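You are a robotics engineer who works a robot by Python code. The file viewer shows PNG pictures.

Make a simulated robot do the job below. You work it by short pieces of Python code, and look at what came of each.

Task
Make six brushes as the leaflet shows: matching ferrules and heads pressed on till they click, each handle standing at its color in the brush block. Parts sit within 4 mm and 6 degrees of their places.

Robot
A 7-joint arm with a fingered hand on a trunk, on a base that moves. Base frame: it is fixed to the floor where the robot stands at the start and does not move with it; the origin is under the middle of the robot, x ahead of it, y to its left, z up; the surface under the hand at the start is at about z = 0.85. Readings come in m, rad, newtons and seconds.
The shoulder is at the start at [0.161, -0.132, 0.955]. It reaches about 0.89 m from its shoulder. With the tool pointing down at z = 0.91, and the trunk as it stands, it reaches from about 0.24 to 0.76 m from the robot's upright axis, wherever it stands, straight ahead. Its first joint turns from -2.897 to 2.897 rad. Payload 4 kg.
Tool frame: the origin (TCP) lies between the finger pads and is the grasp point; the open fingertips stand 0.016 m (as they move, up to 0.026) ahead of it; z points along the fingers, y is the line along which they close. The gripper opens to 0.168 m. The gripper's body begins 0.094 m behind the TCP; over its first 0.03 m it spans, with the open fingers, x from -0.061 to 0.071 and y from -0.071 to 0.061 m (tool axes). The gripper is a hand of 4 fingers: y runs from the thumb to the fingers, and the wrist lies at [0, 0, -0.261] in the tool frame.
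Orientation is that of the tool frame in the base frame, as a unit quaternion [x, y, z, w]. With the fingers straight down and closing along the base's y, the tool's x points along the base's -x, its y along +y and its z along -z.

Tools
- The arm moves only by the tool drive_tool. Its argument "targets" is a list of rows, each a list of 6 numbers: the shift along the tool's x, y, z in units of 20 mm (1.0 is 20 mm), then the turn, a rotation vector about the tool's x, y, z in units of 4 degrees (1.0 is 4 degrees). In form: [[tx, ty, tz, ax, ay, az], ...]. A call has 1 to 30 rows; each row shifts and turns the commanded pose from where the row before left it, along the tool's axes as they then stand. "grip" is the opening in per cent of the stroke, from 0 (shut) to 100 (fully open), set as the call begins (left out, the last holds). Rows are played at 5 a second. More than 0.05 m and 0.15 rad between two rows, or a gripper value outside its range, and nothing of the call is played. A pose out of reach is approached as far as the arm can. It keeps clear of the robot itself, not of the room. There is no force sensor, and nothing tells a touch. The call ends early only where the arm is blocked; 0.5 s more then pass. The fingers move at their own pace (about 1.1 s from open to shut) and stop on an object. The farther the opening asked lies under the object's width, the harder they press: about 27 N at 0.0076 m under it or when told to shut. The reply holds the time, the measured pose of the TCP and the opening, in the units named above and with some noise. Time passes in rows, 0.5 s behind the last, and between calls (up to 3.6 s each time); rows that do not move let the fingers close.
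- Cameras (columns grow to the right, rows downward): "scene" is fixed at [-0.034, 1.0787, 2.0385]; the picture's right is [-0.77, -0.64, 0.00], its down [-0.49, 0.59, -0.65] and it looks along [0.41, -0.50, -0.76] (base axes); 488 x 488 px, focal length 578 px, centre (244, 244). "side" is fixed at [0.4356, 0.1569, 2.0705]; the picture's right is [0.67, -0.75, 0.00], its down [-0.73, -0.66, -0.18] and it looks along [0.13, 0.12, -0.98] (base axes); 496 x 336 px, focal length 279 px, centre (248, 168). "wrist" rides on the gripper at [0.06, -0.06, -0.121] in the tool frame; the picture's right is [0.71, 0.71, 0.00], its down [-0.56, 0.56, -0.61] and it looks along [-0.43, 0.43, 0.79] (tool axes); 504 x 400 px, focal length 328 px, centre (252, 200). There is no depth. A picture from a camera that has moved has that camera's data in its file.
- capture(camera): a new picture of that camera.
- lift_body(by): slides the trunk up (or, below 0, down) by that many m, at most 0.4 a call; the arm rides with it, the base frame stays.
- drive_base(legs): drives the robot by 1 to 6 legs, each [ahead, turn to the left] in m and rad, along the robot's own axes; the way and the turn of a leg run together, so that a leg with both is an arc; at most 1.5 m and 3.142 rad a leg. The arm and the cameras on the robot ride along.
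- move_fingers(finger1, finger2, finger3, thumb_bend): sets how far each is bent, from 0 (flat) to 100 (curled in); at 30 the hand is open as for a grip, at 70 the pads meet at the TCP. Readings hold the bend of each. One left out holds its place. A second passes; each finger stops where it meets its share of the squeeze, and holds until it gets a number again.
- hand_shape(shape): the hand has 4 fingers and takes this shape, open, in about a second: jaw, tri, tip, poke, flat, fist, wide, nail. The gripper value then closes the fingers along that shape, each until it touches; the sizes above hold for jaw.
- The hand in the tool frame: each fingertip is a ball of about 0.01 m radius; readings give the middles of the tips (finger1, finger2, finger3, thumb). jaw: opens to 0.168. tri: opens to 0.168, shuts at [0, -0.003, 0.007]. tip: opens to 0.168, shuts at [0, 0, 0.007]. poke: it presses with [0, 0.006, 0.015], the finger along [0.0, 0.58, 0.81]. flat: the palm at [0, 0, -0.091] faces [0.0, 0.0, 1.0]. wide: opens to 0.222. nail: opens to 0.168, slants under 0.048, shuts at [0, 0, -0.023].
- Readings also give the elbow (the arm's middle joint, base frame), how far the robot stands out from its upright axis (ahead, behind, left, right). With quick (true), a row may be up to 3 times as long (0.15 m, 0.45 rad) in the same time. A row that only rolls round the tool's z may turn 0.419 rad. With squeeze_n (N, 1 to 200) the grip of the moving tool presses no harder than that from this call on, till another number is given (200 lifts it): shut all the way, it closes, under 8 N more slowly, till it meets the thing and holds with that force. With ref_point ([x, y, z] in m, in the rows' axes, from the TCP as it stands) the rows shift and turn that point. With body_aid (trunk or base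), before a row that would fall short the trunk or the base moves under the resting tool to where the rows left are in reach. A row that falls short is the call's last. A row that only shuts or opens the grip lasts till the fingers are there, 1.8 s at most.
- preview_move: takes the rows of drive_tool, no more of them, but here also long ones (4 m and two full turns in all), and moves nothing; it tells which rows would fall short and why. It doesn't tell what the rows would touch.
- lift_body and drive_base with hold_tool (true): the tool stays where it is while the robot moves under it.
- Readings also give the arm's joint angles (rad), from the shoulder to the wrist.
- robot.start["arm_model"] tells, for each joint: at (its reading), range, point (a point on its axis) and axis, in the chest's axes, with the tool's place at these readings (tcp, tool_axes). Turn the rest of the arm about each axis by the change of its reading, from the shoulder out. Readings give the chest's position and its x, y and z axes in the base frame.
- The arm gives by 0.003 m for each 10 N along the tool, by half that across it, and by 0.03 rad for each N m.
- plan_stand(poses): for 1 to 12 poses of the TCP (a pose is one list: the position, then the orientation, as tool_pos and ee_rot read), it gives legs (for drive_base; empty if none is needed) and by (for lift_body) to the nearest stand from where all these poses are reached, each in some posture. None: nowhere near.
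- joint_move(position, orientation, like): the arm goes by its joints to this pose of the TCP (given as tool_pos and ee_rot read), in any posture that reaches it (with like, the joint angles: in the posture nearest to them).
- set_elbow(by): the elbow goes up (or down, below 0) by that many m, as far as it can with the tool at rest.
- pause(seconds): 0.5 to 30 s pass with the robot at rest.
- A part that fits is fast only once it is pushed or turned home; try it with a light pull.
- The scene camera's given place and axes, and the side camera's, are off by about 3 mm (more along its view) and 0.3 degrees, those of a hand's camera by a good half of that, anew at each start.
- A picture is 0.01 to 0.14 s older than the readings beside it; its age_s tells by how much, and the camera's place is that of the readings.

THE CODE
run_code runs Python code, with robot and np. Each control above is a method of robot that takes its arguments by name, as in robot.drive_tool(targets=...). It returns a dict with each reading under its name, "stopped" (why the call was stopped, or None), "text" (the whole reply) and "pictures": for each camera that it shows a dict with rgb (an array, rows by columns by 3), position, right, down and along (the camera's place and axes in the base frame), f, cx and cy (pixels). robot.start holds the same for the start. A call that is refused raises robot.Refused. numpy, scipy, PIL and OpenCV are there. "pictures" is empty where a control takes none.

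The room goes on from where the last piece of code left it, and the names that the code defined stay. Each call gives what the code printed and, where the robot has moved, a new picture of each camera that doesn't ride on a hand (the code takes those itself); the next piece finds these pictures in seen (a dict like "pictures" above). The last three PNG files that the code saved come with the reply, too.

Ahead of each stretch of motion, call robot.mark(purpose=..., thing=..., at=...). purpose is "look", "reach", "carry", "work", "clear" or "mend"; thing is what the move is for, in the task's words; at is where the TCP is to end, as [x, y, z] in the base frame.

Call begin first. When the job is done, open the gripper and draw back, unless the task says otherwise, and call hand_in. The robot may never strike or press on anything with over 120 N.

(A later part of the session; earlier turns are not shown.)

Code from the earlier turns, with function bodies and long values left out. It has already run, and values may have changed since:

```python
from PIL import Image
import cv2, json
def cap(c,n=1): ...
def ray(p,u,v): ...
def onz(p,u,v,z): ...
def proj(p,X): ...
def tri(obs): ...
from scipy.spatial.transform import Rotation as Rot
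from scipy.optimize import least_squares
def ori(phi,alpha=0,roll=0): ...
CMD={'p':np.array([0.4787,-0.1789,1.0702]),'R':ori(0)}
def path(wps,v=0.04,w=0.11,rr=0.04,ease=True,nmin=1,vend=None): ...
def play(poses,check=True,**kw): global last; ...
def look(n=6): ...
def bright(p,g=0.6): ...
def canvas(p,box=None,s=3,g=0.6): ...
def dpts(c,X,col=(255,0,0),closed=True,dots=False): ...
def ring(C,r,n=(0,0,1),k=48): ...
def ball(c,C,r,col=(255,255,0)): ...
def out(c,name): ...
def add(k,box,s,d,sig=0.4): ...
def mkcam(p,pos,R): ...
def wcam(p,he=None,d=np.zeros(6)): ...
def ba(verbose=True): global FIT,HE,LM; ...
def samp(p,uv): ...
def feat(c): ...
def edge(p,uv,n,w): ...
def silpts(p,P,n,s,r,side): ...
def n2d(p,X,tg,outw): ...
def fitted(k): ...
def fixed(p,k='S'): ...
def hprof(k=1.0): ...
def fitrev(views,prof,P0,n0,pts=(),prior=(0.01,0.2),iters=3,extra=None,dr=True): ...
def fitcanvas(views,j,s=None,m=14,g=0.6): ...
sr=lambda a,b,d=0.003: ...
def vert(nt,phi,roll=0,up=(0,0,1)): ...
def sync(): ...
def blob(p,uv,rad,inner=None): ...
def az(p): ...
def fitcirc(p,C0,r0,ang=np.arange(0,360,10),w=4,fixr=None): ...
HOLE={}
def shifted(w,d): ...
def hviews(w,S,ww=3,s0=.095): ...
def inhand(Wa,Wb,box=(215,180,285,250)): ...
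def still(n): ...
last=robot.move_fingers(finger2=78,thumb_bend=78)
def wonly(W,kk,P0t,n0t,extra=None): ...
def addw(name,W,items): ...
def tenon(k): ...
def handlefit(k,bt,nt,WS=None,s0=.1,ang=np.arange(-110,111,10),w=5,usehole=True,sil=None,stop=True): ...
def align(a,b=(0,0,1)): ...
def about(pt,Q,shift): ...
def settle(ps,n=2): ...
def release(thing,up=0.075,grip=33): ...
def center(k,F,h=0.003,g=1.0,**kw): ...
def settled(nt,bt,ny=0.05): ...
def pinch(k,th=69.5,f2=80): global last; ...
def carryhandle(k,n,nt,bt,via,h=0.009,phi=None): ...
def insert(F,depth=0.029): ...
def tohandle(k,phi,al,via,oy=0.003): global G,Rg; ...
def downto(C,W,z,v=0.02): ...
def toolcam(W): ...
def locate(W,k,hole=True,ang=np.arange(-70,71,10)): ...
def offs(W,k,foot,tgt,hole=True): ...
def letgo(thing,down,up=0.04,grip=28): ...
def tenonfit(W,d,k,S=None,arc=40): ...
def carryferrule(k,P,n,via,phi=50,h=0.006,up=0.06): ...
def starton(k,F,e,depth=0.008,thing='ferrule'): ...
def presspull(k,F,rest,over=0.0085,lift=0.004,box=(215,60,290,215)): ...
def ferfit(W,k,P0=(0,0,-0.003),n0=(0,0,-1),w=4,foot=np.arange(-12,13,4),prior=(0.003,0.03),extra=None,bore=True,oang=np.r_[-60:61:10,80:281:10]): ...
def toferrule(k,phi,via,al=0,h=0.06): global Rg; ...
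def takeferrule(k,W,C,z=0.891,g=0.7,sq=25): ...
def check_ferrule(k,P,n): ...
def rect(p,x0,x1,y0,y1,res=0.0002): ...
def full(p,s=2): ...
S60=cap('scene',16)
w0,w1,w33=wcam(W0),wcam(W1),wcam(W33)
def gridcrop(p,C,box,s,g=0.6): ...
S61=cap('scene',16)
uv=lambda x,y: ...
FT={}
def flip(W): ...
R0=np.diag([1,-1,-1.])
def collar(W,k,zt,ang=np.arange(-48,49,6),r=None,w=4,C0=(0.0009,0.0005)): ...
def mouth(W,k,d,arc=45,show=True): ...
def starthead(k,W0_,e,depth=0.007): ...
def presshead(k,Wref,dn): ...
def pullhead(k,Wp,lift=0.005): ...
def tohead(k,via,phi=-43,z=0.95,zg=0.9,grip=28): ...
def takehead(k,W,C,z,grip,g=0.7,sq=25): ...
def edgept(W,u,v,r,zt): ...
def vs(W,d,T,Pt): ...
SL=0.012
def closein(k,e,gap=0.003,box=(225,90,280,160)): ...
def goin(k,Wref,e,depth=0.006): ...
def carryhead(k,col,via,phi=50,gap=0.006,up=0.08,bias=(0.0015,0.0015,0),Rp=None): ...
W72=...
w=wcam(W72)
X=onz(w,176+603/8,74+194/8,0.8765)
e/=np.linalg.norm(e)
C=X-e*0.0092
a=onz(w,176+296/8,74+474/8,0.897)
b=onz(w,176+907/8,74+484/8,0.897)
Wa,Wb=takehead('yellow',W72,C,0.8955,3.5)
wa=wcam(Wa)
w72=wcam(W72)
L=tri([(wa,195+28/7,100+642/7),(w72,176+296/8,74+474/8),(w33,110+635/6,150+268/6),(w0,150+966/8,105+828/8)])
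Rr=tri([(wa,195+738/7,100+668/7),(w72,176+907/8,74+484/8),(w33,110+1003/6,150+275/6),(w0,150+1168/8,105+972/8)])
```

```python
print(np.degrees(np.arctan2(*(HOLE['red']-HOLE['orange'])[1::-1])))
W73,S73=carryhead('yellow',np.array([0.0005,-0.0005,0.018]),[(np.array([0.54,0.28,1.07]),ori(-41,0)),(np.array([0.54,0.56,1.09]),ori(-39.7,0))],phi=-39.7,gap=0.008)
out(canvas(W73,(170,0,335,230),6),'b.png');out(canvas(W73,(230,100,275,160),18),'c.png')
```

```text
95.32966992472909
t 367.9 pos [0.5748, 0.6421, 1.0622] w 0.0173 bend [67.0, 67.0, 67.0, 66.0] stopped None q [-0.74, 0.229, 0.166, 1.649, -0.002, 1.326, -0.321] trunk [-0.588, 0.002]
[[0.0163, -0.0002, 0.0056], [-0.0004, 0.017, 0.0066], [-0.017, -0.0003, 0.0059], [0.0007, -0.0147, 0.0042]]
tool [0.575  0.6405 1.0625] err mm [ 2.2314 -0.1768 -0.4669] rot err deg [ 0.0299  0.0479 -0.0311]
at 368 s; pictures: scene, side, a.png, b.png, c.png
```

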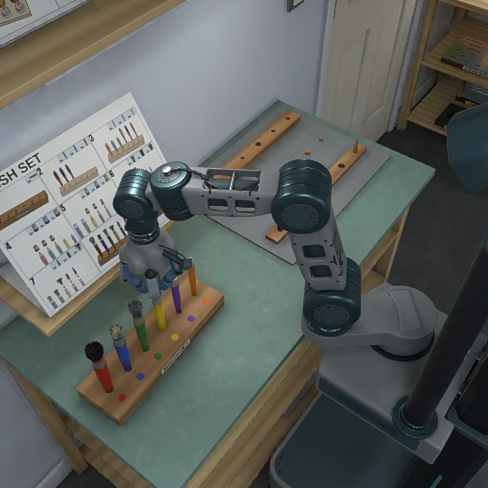

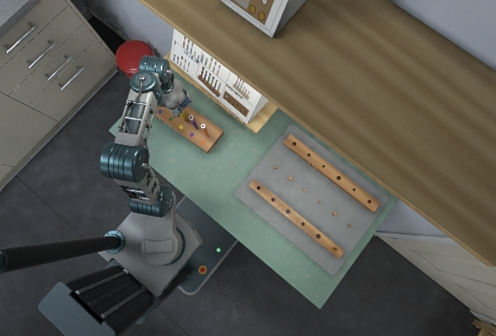

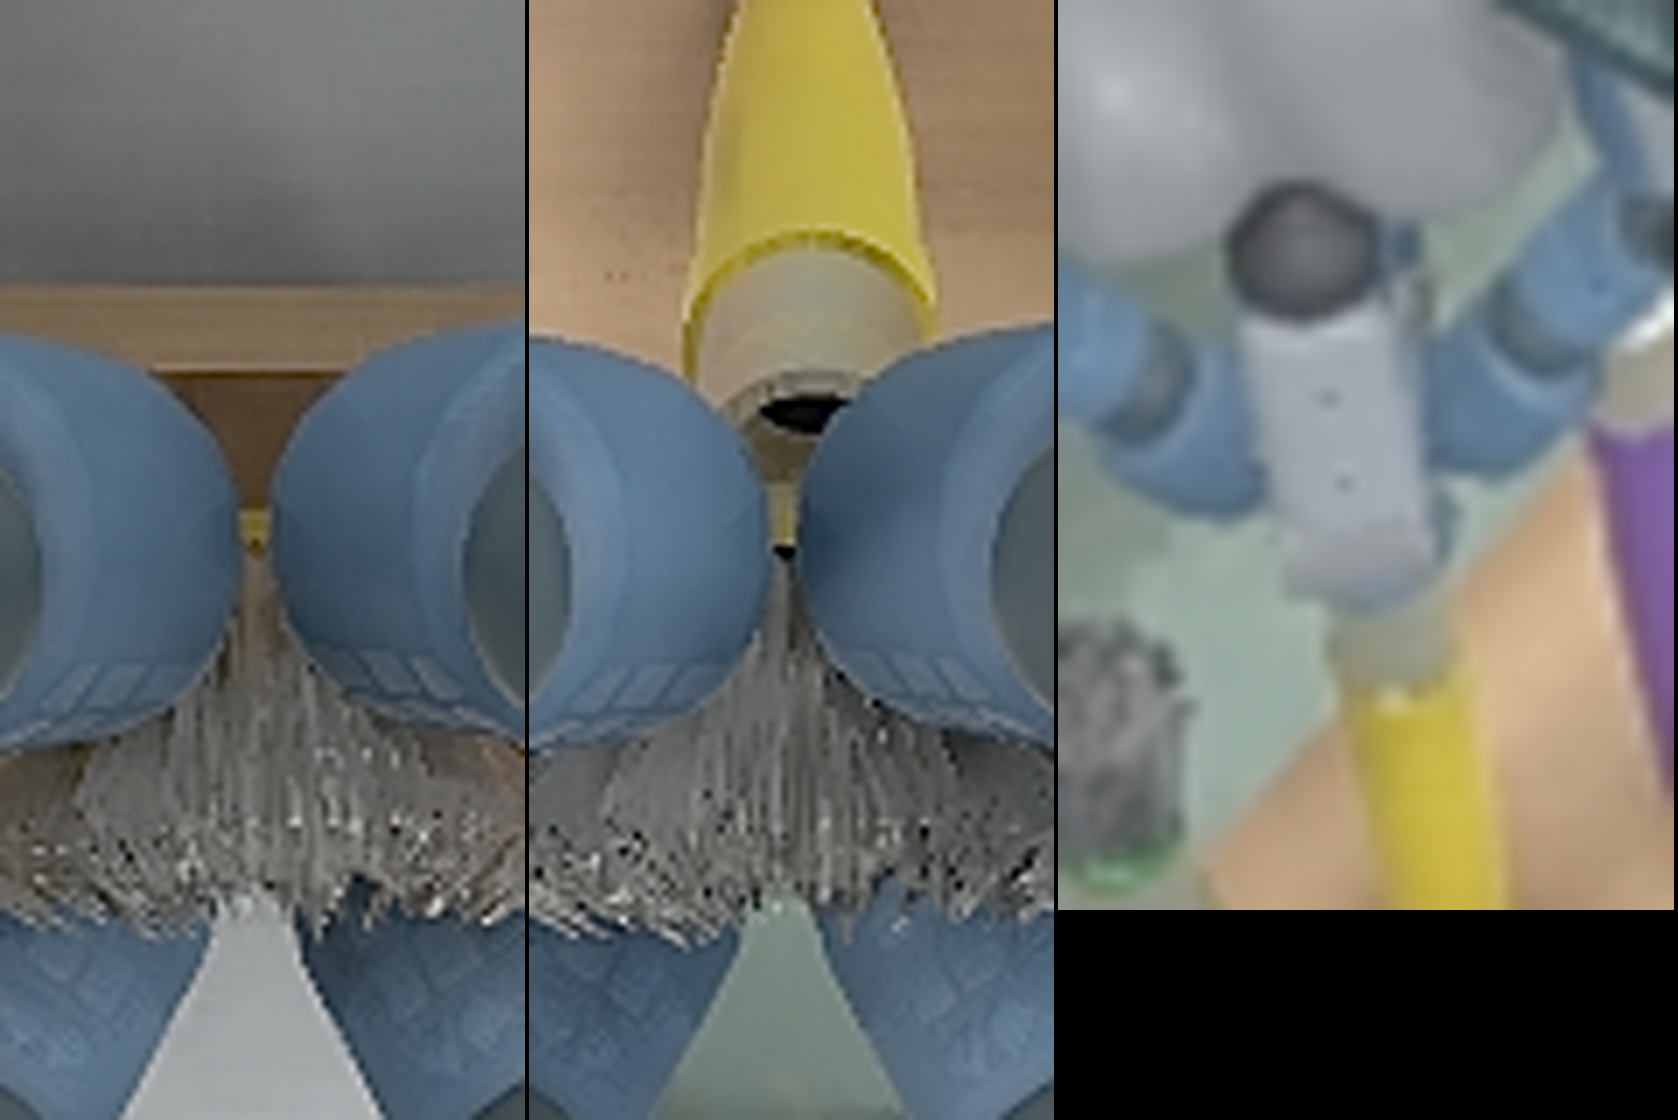

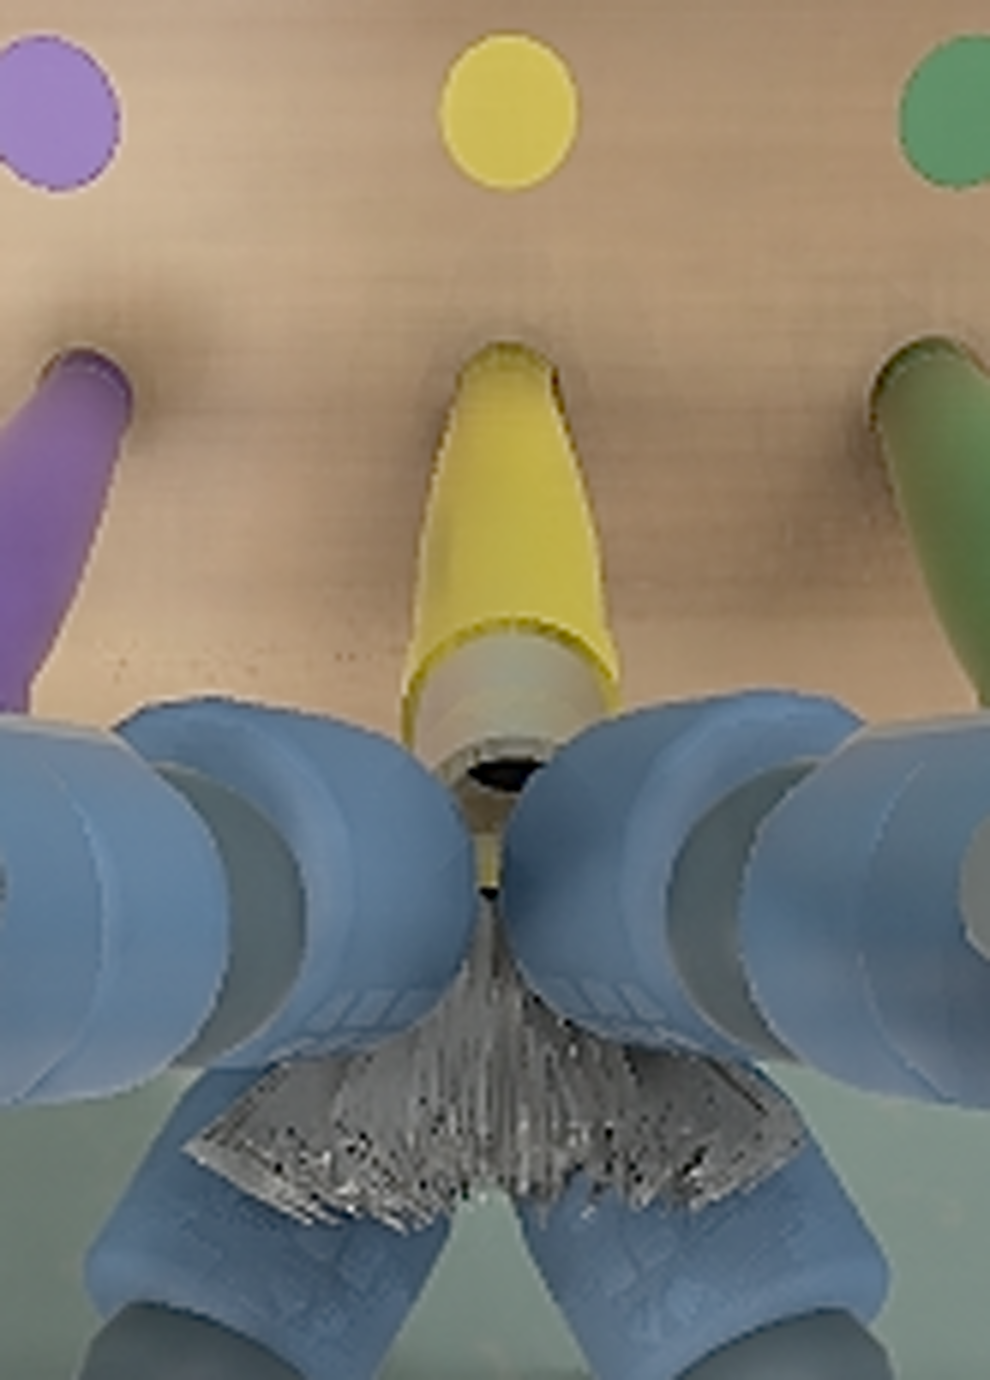

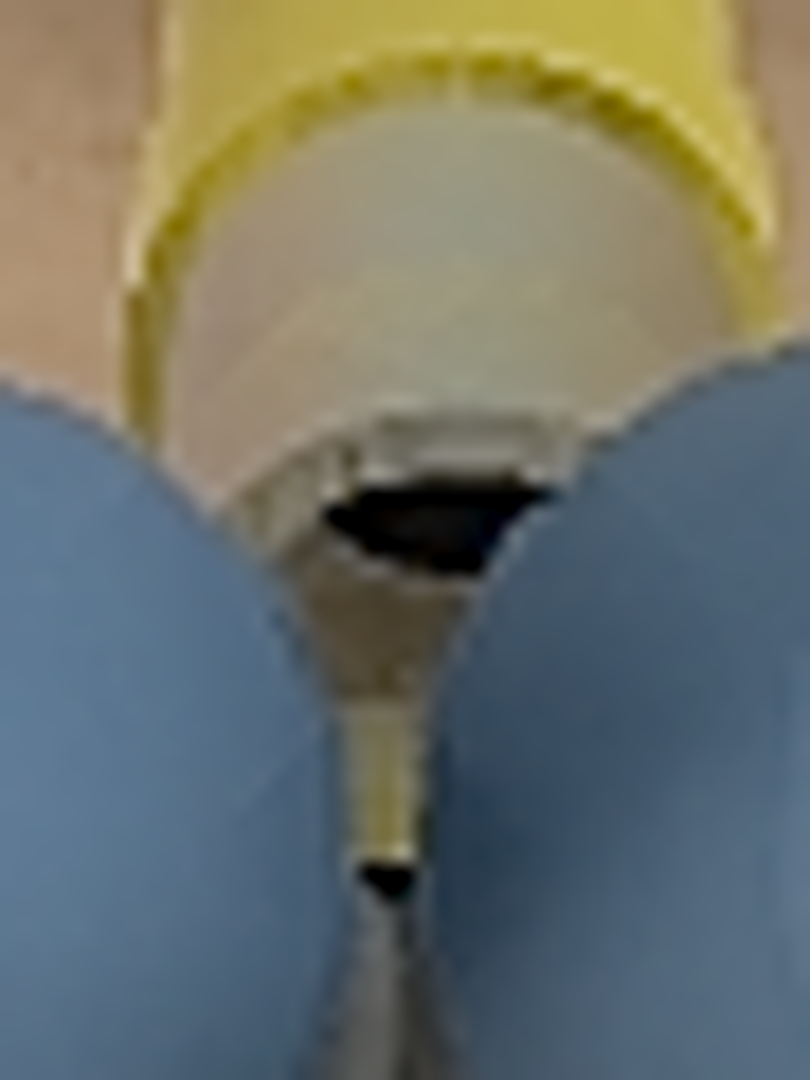

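```python
W74=look(16)
def enh(c):
    im=c['im'].astype(np.float32).mean(-1);bl=cv2.GaussianBlur(im,(0,0),40);x=np.clip(128+(im-bl)*2.2,0,255).astype(np.uint8);c=dict(c);c['im']=np.dstack([x]*3);return c
a=enh(canvas(Wa,(195,165,310,215),15,0.7));b=enh(canvas(W74,(195,165,310,215),15,0.7))
Image.fromarray(np.vstack([a['im'],b['im']])).save('a.png')
out([canvas(Wa,(240,130,265,160),24),canvas(Wb,(240,130,265,160),24),canvas(W74,(240,130,265,160),24)],'b.png')
d=locate(W74,'yellow');T,nn,c=mouth(W74,'yellow',d,arc=24)
```

```text
tool [0.575  0.6405 1.0625] err mm [ 2.2314 -0.1768 -0.4669] rot err deg [ 0.0299  0.0479 -0.0311]
dot [ 1.2 -1.   0. ] r 8.87 med 0.03 hole [1.7 0.4 0. ] r 6.40 med 0.06
fit P [0.5732 0.6418 1.025 ] n [-0.0029  0.0024  1.    ] lean deg 0.2 sd mm [0.27 0.16 0.4 ] sd deg [0.24 0.1 ] dr [0.75 0.02] med px [0.08 0.08]
mouth - FT mm [-0.4 -0.3 -0. ]
at 368 s; pictures: a.png, b.png
```

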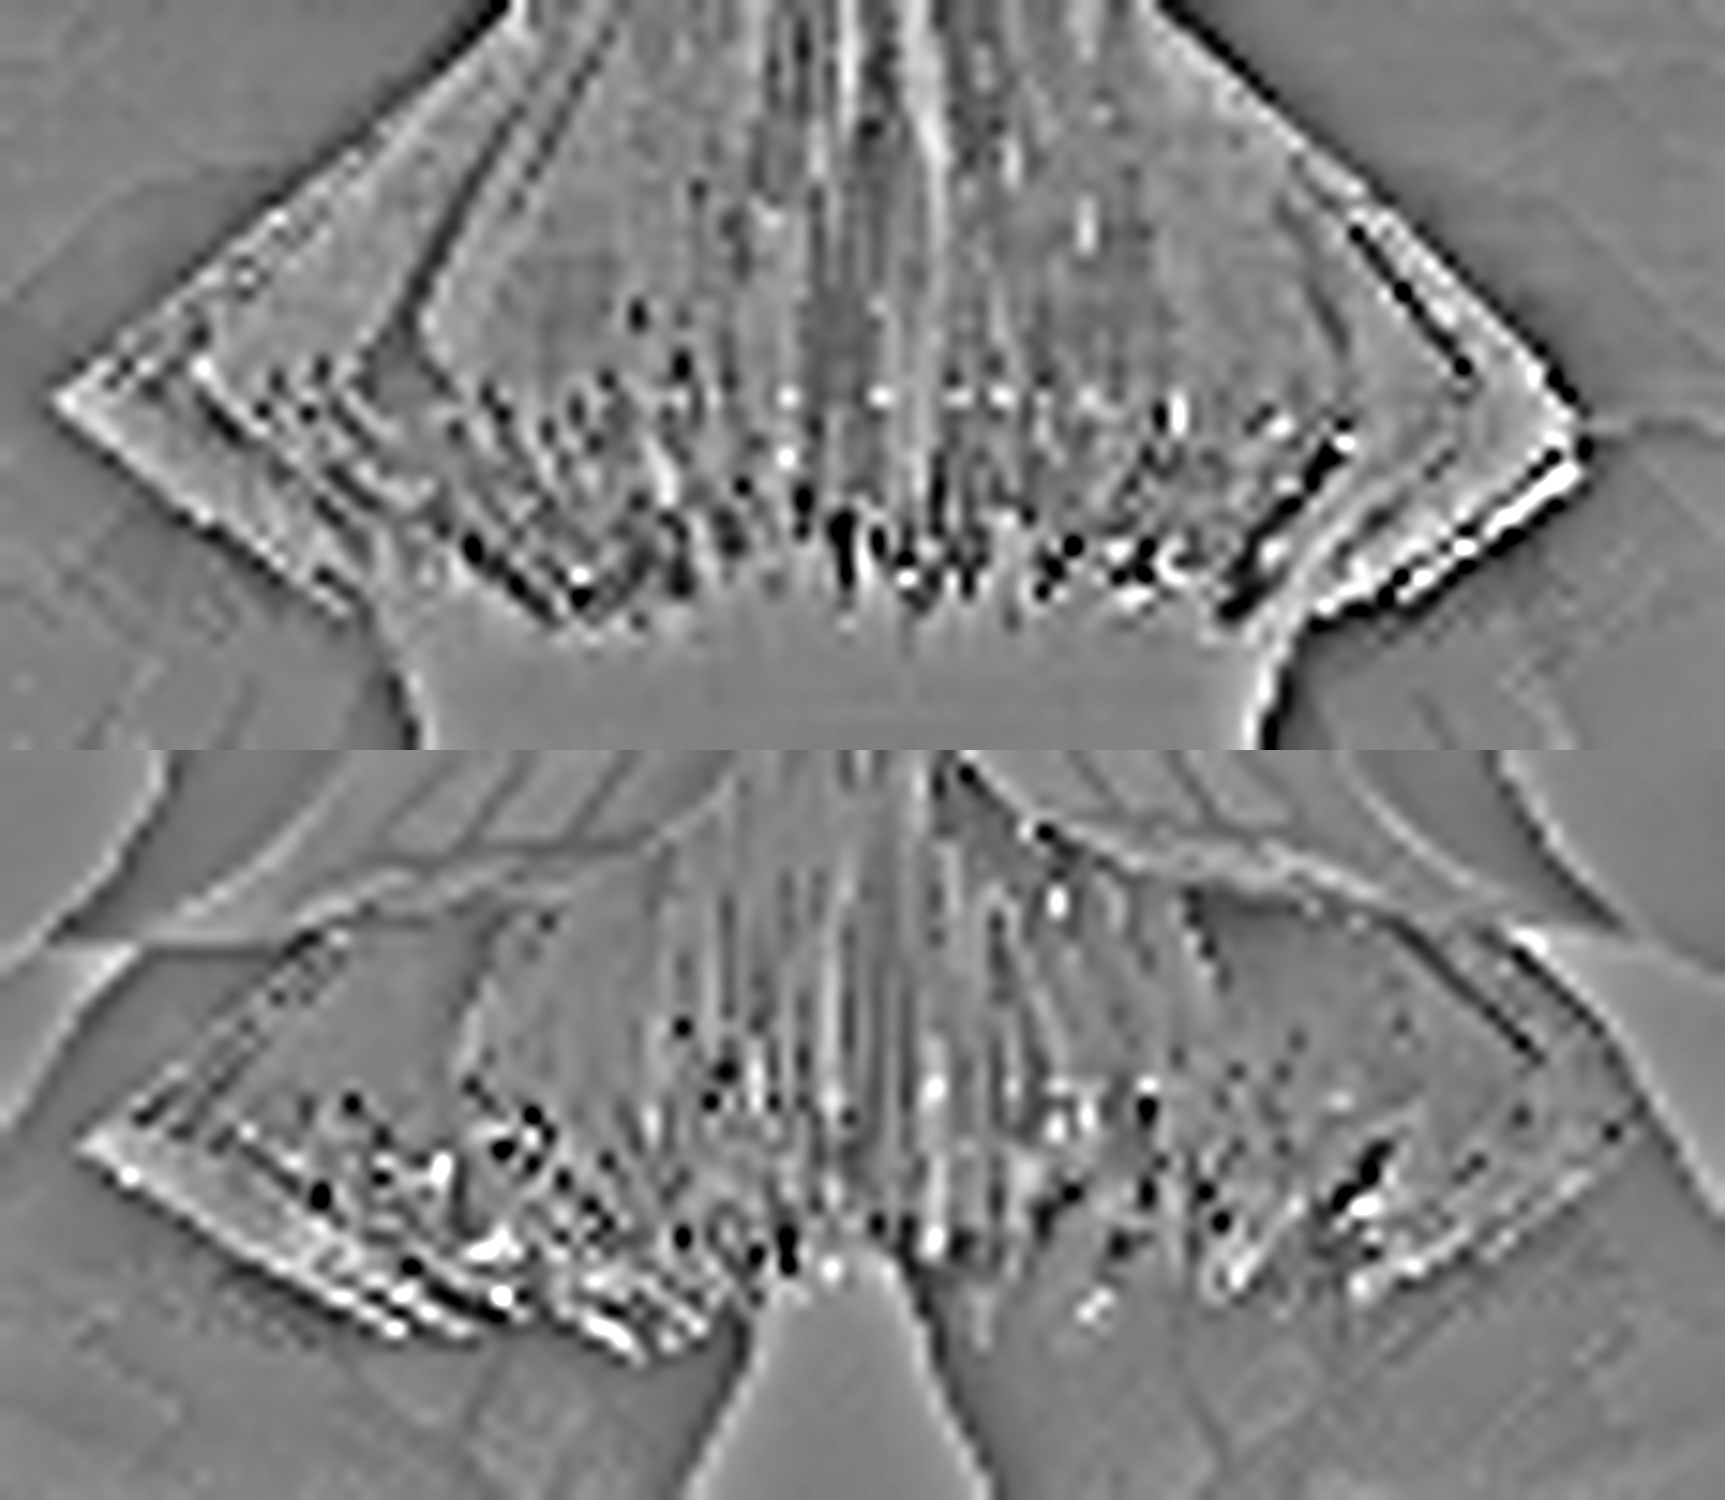

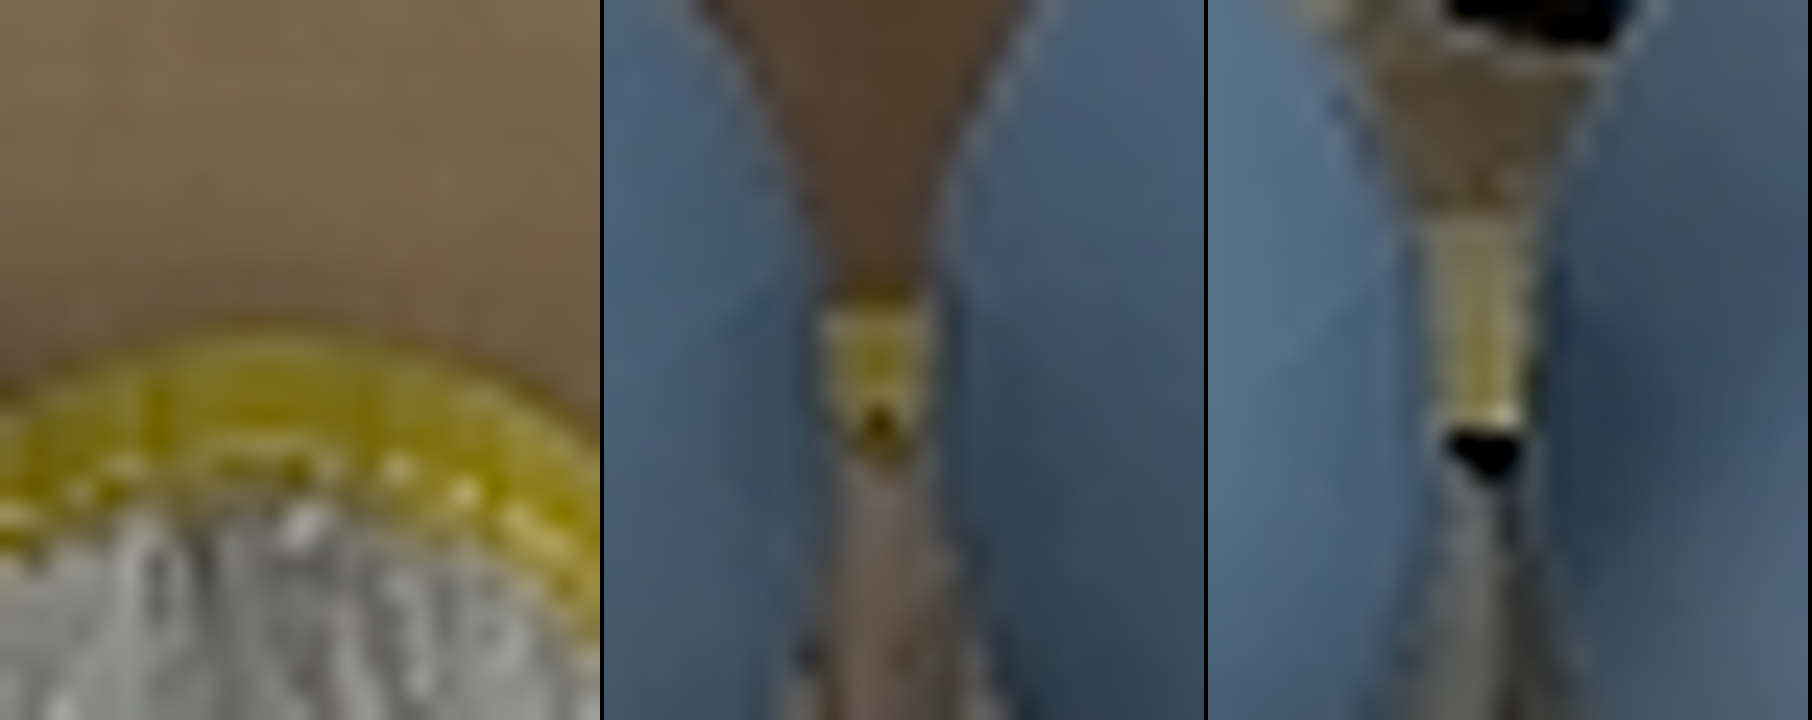

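```python
pa=flip(Wa);pb=flip(W74)
# frame in flipped-tool axes: ex = picture right, ey = away from camera, ez up
ey=-pa['position'].copy();ey[2]=0;ey/=np.linalg.norm(ey);ez=np.array([0,0,1.]);ex=np.array(pa['right']);ex=ex-ey*(ex@ey);ex[2]=0;ex/=np.linalg.norm(ex)
zt0=0.0182
C0,r0=fitcirc(pa,R0@edgept(Wa,251.7,143.6,0.0092,zt0),0.0092,np.arange(-80,81,6),w=2,fixr=0.002);print('collar ref',C0*1e3,r0,fitcirc.med,'ex,ey mm',C0@ex*1e3,C0@ey*1e3)
def onplane(p,u,v,P,n):
    o,dd=ray(p,u,v);return o+dd*((P-o)@n)/(dd@n)
M=[((57,402),(84,395),0,.4),((1578,470),(1640,385),.001,.7),((1472,375),(1538,308),-.001,.4),((1322,608),(1360,540),0,.6),((420,325),(455,320),-.002,.8),((638,315),(682,277),-.002,1.2),((345,610),(400,580),0,1.2),((1335,450),(1385,398),-.002,.8)]
f15=lambda q:(195+q[0]/15,165+q[1]/15)
X=np.array([onplane(pa,*f15(a),C0+ey*o,ey) for a,b,o,s in M]);U=np.array([f15(b) for a,b,o,s in M]);sg=np.array([m[3] for m in M])
print(np.c_[(X-C0)@ex,(X-C0)@ey,(X-C0)@ez]*1e3)
G=C0+ez*0.013
ctop=onplane(pa,251.7,148.5,C0-ey*r0,ey);cbot=C0-ey*r0;send=C0-ey*0.007-ez*SL
def tf(x,X): return G+x[:3]+Rot.from_rotvec(x[3]*ex+x[4]*ey+x[5]*ez).apply(X-G)
def res(x):
    return np.r_[((proj(pb,tf(x,X))-U)/sg[:,None]).ravel(),(proj(pb,tf(x,ctop))[1]-147.5)/0.3,(proj(pb,tf(x,send))[1]-138.9)/0.5,x[:3]@ex/0.0012,x[:3]@ey/0.002,x[2]/0.002,x[3:]/0.15]
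so=least_squares(res,np.zeros(6),x_scale=[1e-3]*3+[1e-2]*3,loss='soft_l1');x=so.x;cov=np.linalg.inv(so.jac.T@so.jac)
print('shift ex,ey,ez mm',np.array([x[:3]@ex,x[:3]@ey,x[2]])*1e3,'rot about ex,ey,ez deg',np.degrees(x[3:]),'sd',np.sqrt(np.diag(cov))*np.r_[[1e3]*3,[57.3]*3]);print(res(x).round(1))
print('handed',np.cross(ex,ey)@ez,'upright stem edge would be at v',proj(pa,send))
SE=R0@tf(x,C0-ez*SL);AX=R0@(tf(x,C0+ez)-tf(x,C0));FX=R0@(tf(x,C0+ex)-tf(x,C0))
print('stem end tool',SE*1e3,'axis base',W74['R']@AX,'vs mouth',vs(W74,d,T,SE)*1e3)
print('corner line yaw in base',np.degrees(np.arctan2(*(W74['R']@FX)[1::-1])))
```

```text
collar ref [  0.8586   0.5753 -18.2   ] 0.009139544849567898 0.07975576487576092 ex,ey mm 0.19412119934791086 -1.015098540421709
[[-22.4248  -0.      25.6953]
 [ 20.8757   1.      27.1907]
 [ 17.8732  -1.      25.3812]
 [ 12.968    0.      34.7634]
 [-12.0619  -2.      24.6231]
 [ -5.8837  -2.      24.0727]
 [-13.4493  -0.      35.0765]
 [ 13.5294  -2.      30.3011]]
shift ex,ey,ez mm [ 1.3728 -1.7905  1.94  ] rot about ex,ey,ez deg [-4.1967  0.8542  3.3693] sd [0.6198 0.3497 0.8964 0.7453 2.0886 1.4143]
[ 0.6  0.3  0.3  1.6 -1.4  0.3  1.7 -0.7 -0.3 -1.4 -0.5  0.4 -1.5 -0.3  0.  -1.6  0.8 -1.6  1.1 -0.9  1.  -0.5  0.1  0.4]
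handed -0.9999999999999999 upright stem edge would be at v [251.4835 136.627 ]
stem end tool [ 2.1035  0.7232 28.1903] axis base [-0.0701 -0.0237  0.9973] vs mouth [ 1.8938 -0.4525  9.3713]
corner line yaw in base 98.31865426306369
at 368 s; pictures: none, as the robot has not moved
```

```python
e=vs(W74,d,T,SE);ax=W74['R']@AX;ax[1]*=0.5
Q=Rot.from_euler('z',-1.7,degrees=True).as_matrix()@align(ax)
p1,R1=about(SE,Q,-e+[0,0,0.0035])
robot.mark(purpose='work',thing='yellow head',at=(p1-[0,0,0.0155]).tolist())
play(settle(path([(p1,R1)],v=0.005,w=0.04,ease=False),2))
W75=look(10);d=locate(W75,'yellow',False);print('vs mouth',vs(W75,d,T,SE)*1e3,'axis',W75['R']@AX)
T2,nn,c=mouth(W75,'yellow',d,arc=10);print(vs(W75,d,T2,SE)*1e3)
out([canvas(W75,(215,70,290,230),7),canvas(W75,(230,105,275,160),20)],'a.png')
```

```text
t 369.2 pos [0.575, 0.6424, 1.0565] w 0.0173 bend [67.0, 67.0, 67.0, 66.0] stopped None q [-0.73, 0.264, 0.237, 1.58, -0.159, 1.389, -0.185] trunk [-0.588, 0.002]
tool [0.5748 0.6408 1.0581] err mm [ 2.0267 -0.5481  1.0735] rot err deg [ 0.1513 -0.0782 -0.0437]
dot [ 1.1 -0.8  0. ] r 8.91 med 0.03
vs mouth [-0.2857 -0.0247  5.0388] axis [-0.0025 -0.014   0.9999]
fit P [0.5731 0.642  1.025 ] n [-0.0035  0.0037  1.    ] lean deg 0.3 sd mm [0.27 0.38 0.4 ] sd deg [0.24 0.22] dr [0.8  0.01] med px [0.1  0.16]
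mouth - FT mm [-0.5 -0.1 -0. ]
[-0.1951 -0.1857  5.0337]
at 369 s; pictures: scene, side, a.png
```

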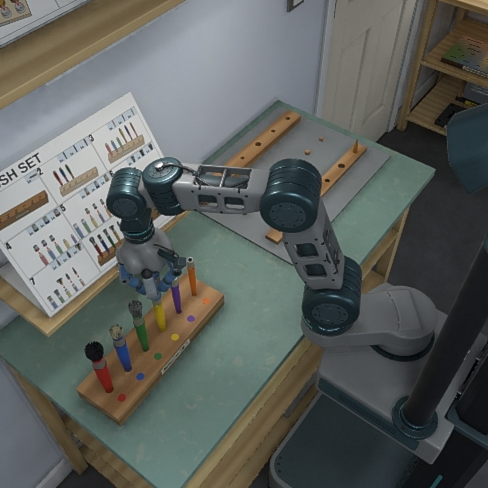

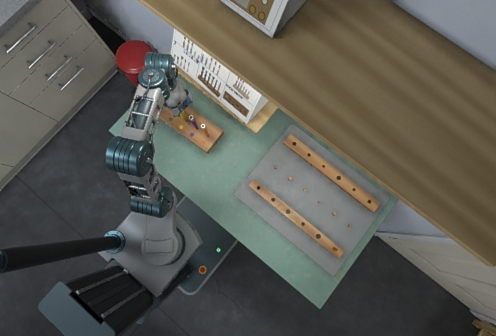

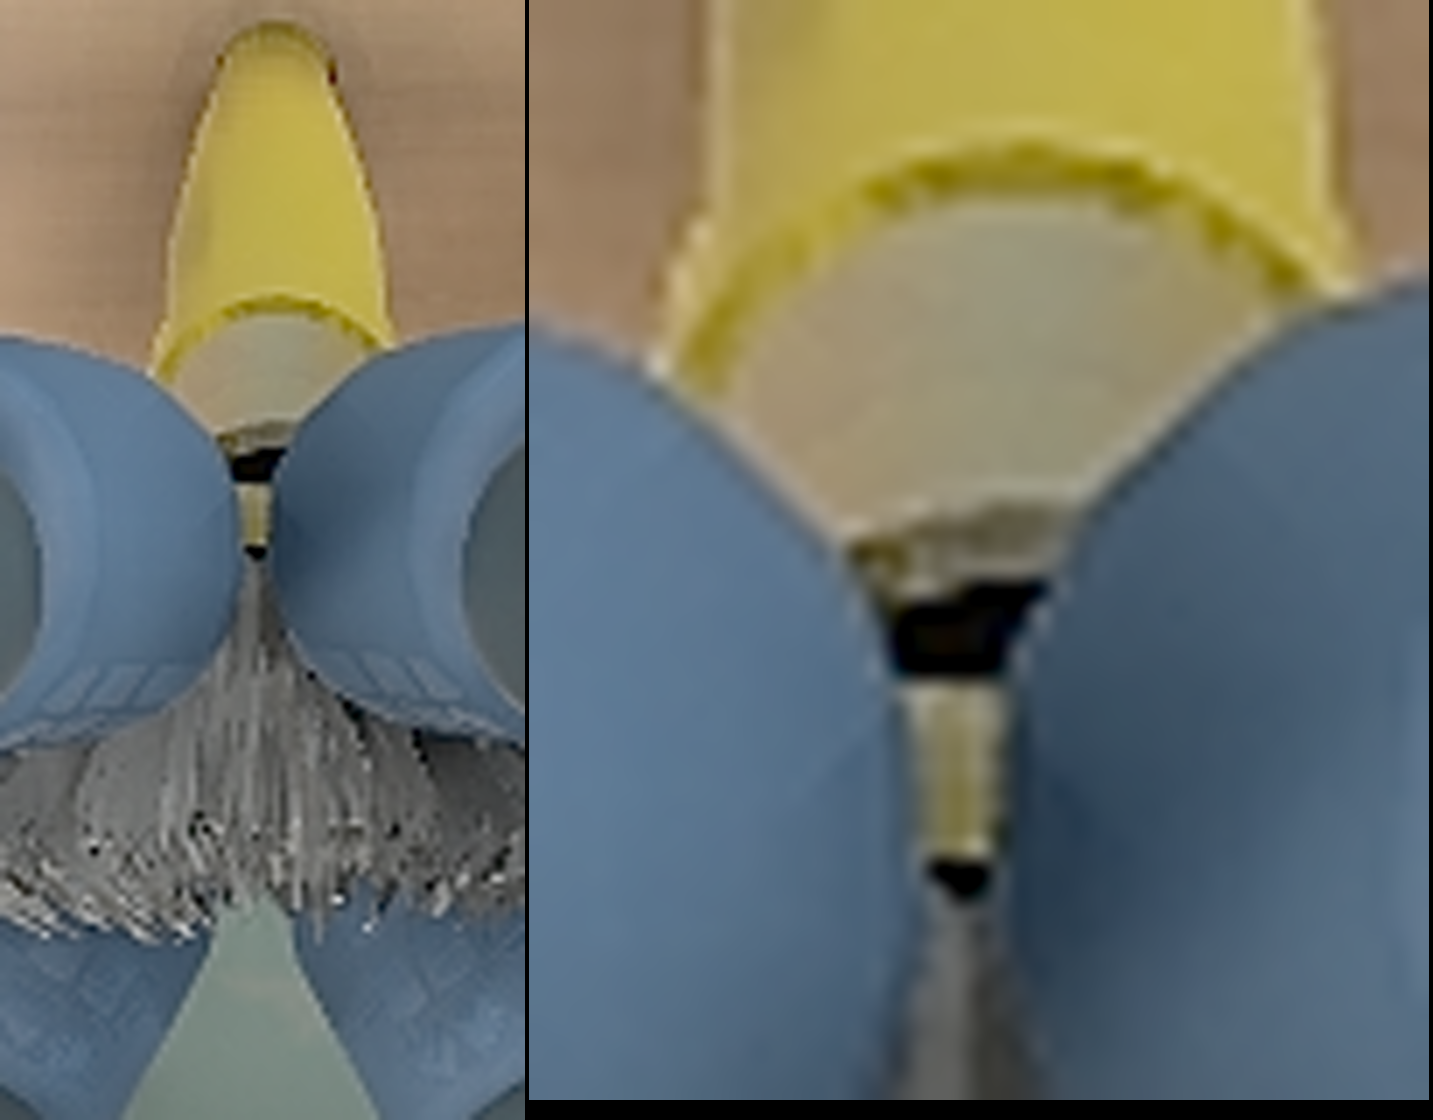

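```python
for W_ in (W74,W75):
    print(np.round(W_['rgbf'][136:143,247:257].mean(-1)).astype(int))
print(np.round(Wb['rgbf'][139:146,247:257,0]-Wb['rgbf'][139:146,247:257,2]).astype(int))
print('cam shift px (top strip)',inhand(Wa,Wb,(150,0,350,100)))
out([canvas(Wa,None,2),canvas(Wb,None,2)],'a.png')
out([canvas(W72,(0,60,504,220),3)],'b.png')
s=fixed(S73);u=proj(s,FT['yellow']);S75=cap('scene',16);D75=cap('side',16);dd=fixed(D75,'D');u2=proj(dd,FT['yellow'])
u3=proj(s,[0.567,0.049,0.874])
out([canvas(S75,(u[0]-22,u[1]-40,u[0]+22,u[1]+25),14),canvas(D75,(u2[0]-25,u2[1]-25,u2[0]+25,u2[1]+25),14)],'c.png')
```

```text
[[29 25 25 21 21 18 22 22 32 28]
 [33 24 24 24 17 29 27 28 25 28]
 [35 25 20 23 20 24 29 26 26 27]
 [40 35 41 42 42 39 34 22 27 27]
 [44 29 42 42 42 41 28 23 26 25]
 [40 29 42 46 44 47 34 15 26 25]
 [40 31 42 47 45 48 24 15 23 25]]
[[28  0  1  1  1  1  0  8 38 31]
 [38  1  0  1  0  1  0 34 28 30]
 [54  6  0  0  0  0  3 33 28 29]
 [45 48 66 65 46 49 31 24 28 28]
 [47 31 73 59 63 72 47 20 26 26]
 [42 30 55 56 56 64 43 14 26 25]
 [43 32 44 51 49 58 25 13 22 24]]
[[-17  -3  11  16  17  14   4 -10 -21 -24]
 [-20  -8   6  16  17  14   3 -11 -21 -24]
 [-20 -11   4  16  20  16   4 -12 -21 -24]
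 [-20 -10   6  21  26  21   6 -11 -20 -23]
 [-20  -9  11  30  36  28   9  -9 -19 -22]
 [-20  -9  13  34  42  32  11 -10 -19 -21]
 [-20 -10  12  35  43  32   9 -10 -18 -21]]
cam shift px (top strip) [-0.04 -0.13]
at 369 s; pictures: b.png, c.png
```

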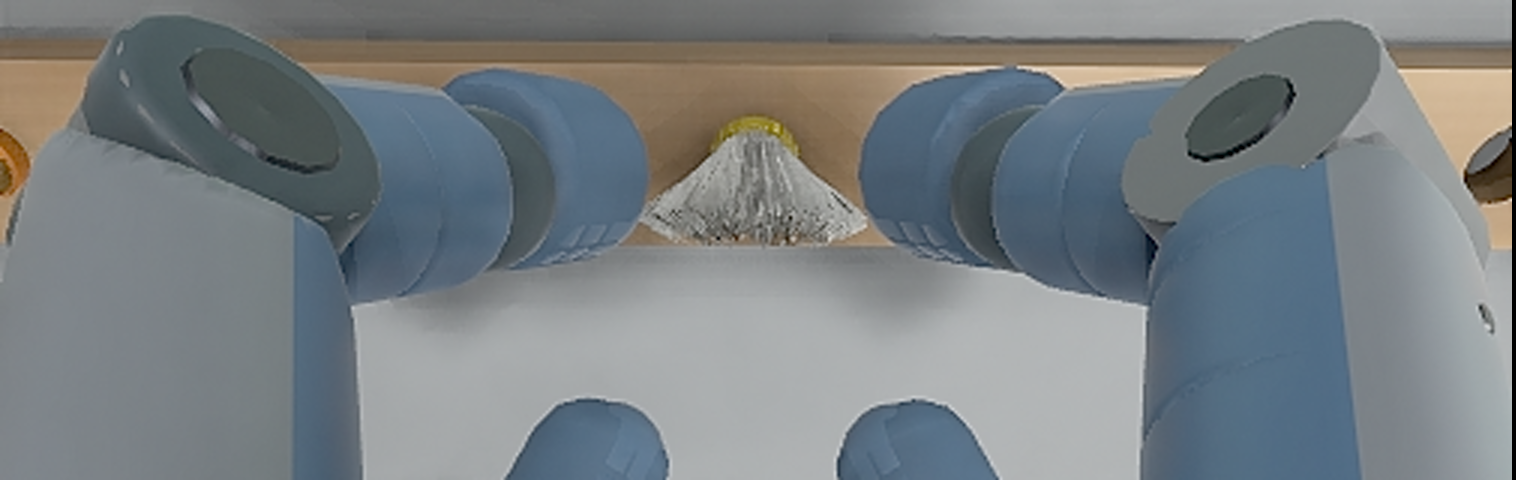

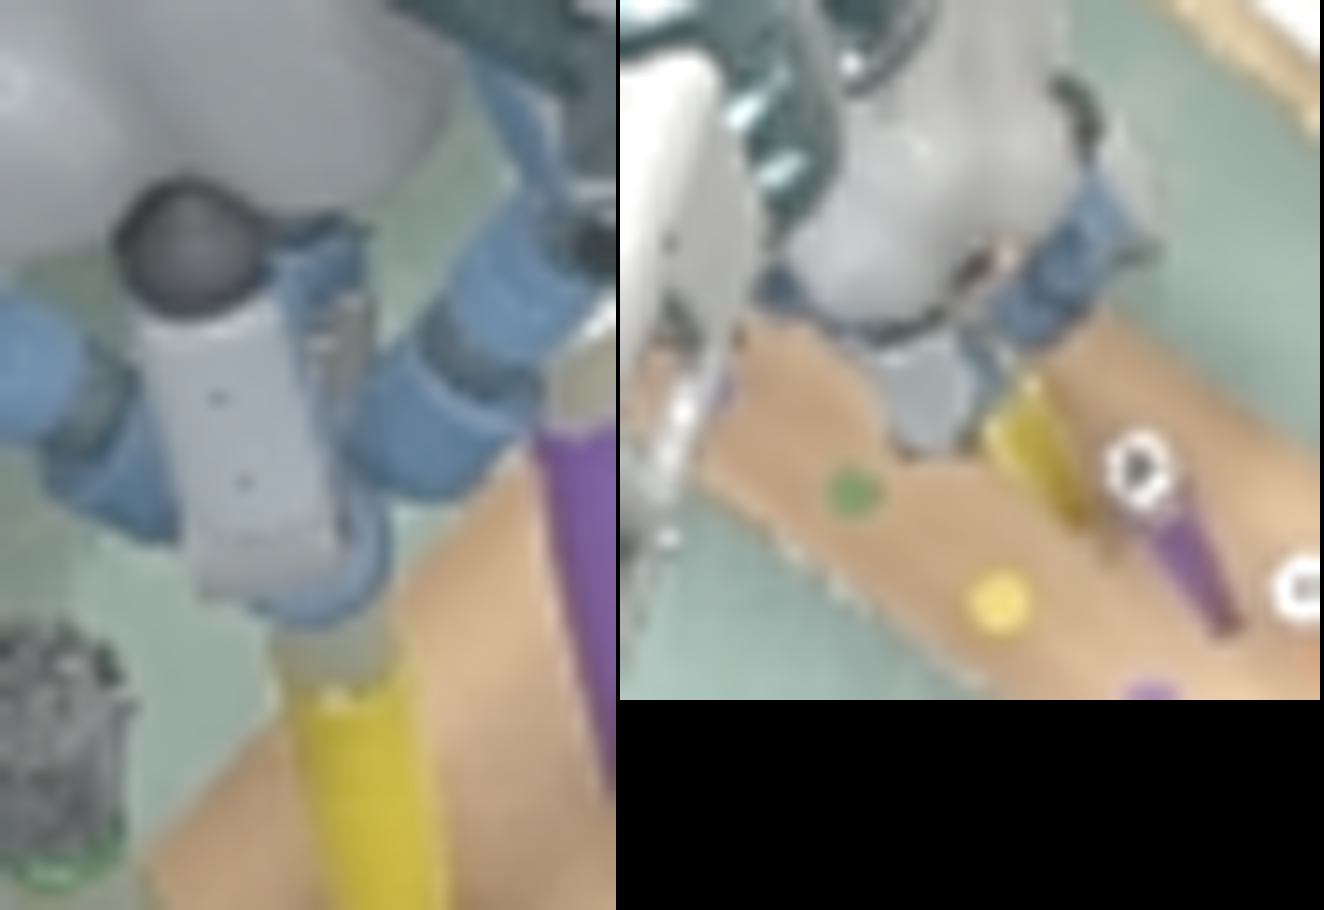

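```python
BX=(195,70,310,220)
W76=goin('yellow',W75,np.array([-0.0001,-0.0008,0.0047]))
```

```text
t 370.7 pos [0.5749, 0.6418, 1.0544] w 0.018 bend [67.0, 67.0, 67.0, 66.0] stopped None q [-0.73, 0.255, 0.234, 1.592, -0.122, 1.368, -0.211] trunk [-0.588, 0.002]
[[0.0163, -0.0002, 0.0056], [-0.0005, 0.0178, 0.0049], [-0.017, -0.0003, 0.0059], [-0.0003, -0.0151, 0.0038]]
tool [0.5754 0.6419 1.0564] err mm [ 2.5317 -0.2791 10.0675] rot err deg [ 0.3361 -0.8037 -0.1446]
dot [ 1.4 -1.9  0. ] r 8.91 med 0.03
tool vs FT [ 3.3 -2.1 31.4]
at 371 s; pictures: scene, side, a.png
```

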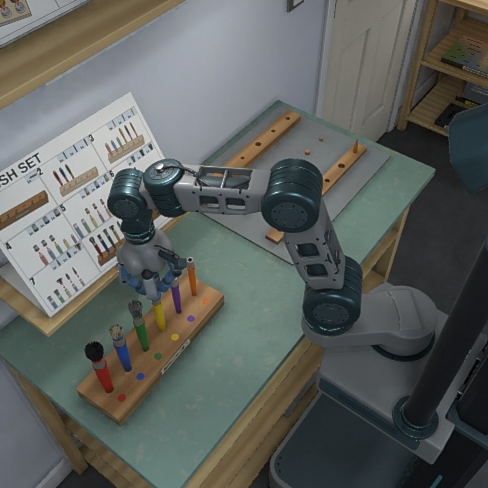

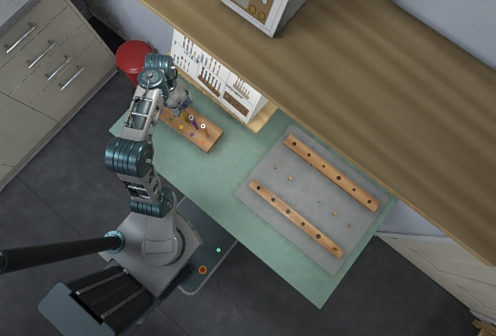

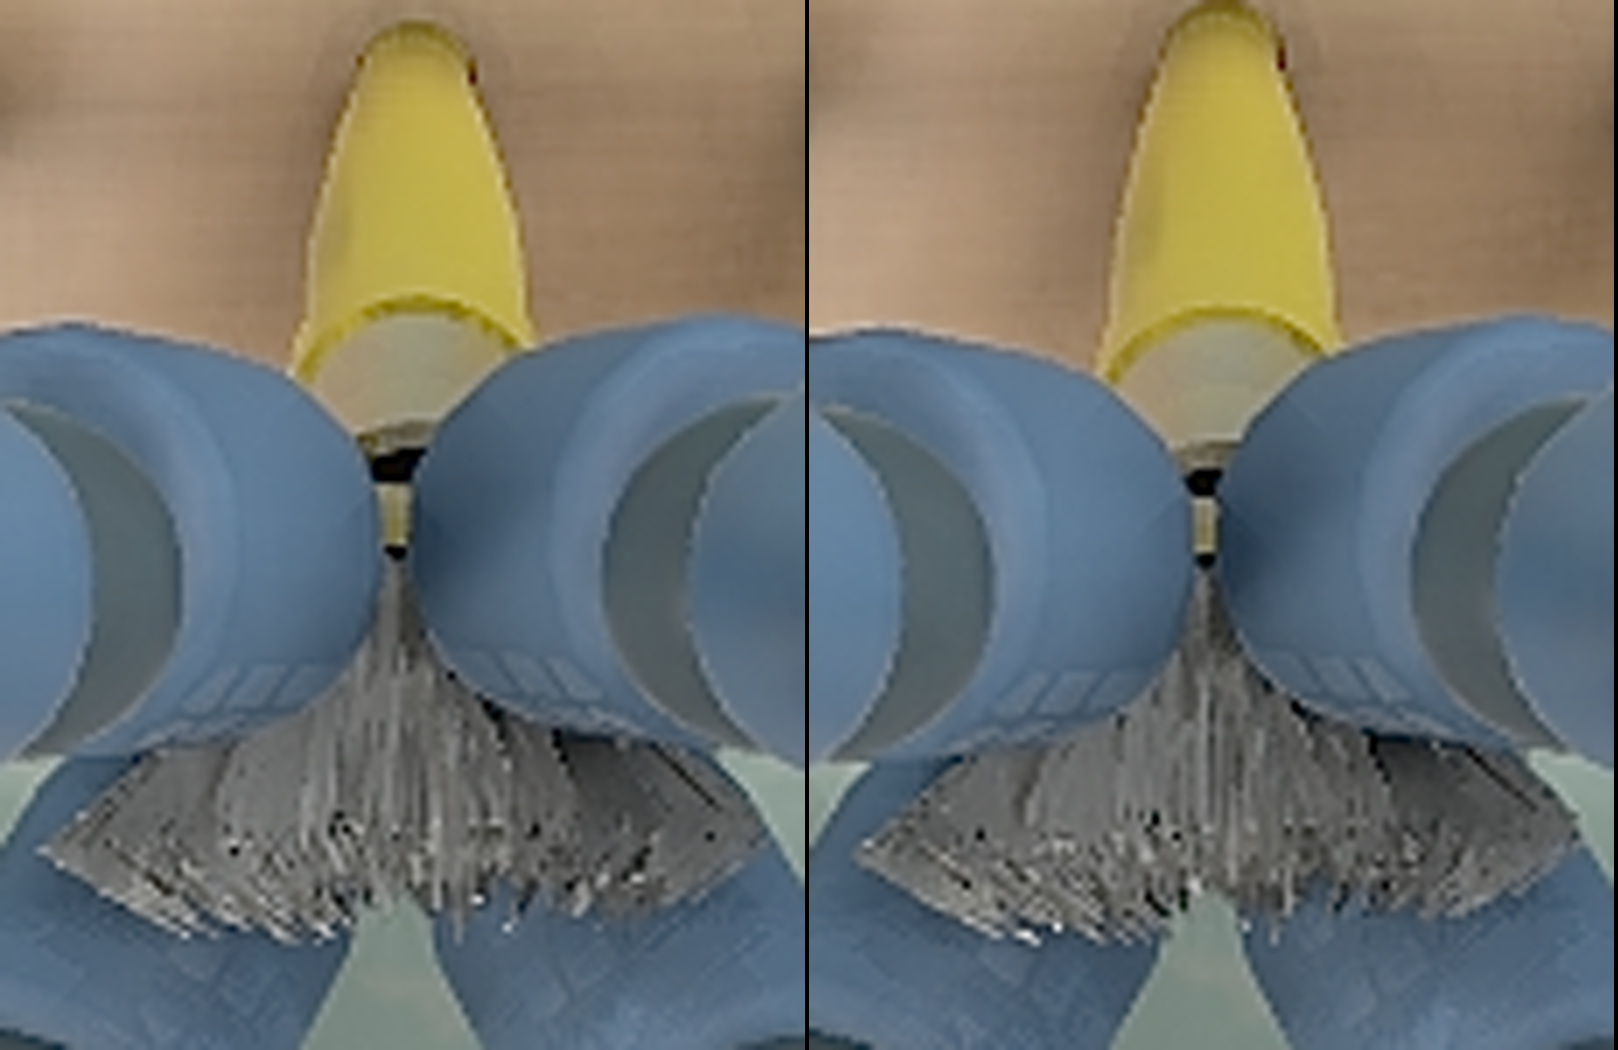

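```python
out([canvas(W75,(238,120,268,155),24),canvas(W76,(238,120,268,155),24)],'b.png')
p0=CMD['p'].copy();R=CMD['R'].copy();p1=np.array([p0[0]-0.0017,p0[1]-0.0001,1.0562])
robot.mark(purpose='mend',thing='yellow head',at=p1.tolist())
play([(p0+[0,0,0.005],R),(np.r_[p0[:2],p1[2]],R),(p1,R),(p1,R)]);print(last['fingertips'])
W77=look(10);d=locate(W77,'yellow',False);print('tool vs FT',((W77['t']+d-FT['yellow'])*1e3).round(1))
out([canvas(W77,BX,7),canvas(W77,(238,120,268,155),24)],'a.png')
```

```text
t 371.8 pos [0.5736, 0.6412, 1.0558] w 0.018 bend [67.0, 67.0, 67.0, 66.0] stopped None q [-0.731, 0.257, 0.229, 1.59, -0.14, 1.384, -0.194] trunk [-0.588, 0.002]
[[0.0163, -0.0002, 0.0056], [-0.0005, 0.0178, 0.0049], [-0.017, -0.0003, 0.0059], [-0.0003, -0.0151, 0.0038]]
tool [0.5734 0.6428 1.0579] err mm [2.1767 0.7125 1.7189] rot err deg [ 0.0835 -0.1917 -0.0356]
dot [ 0.6 -2.4  0. ] r 8.93 med 0.04
tool vs FT [ 0.4 -1.7 32.9]
at 372 s; pictures: scene, side, b.png, a.png
```

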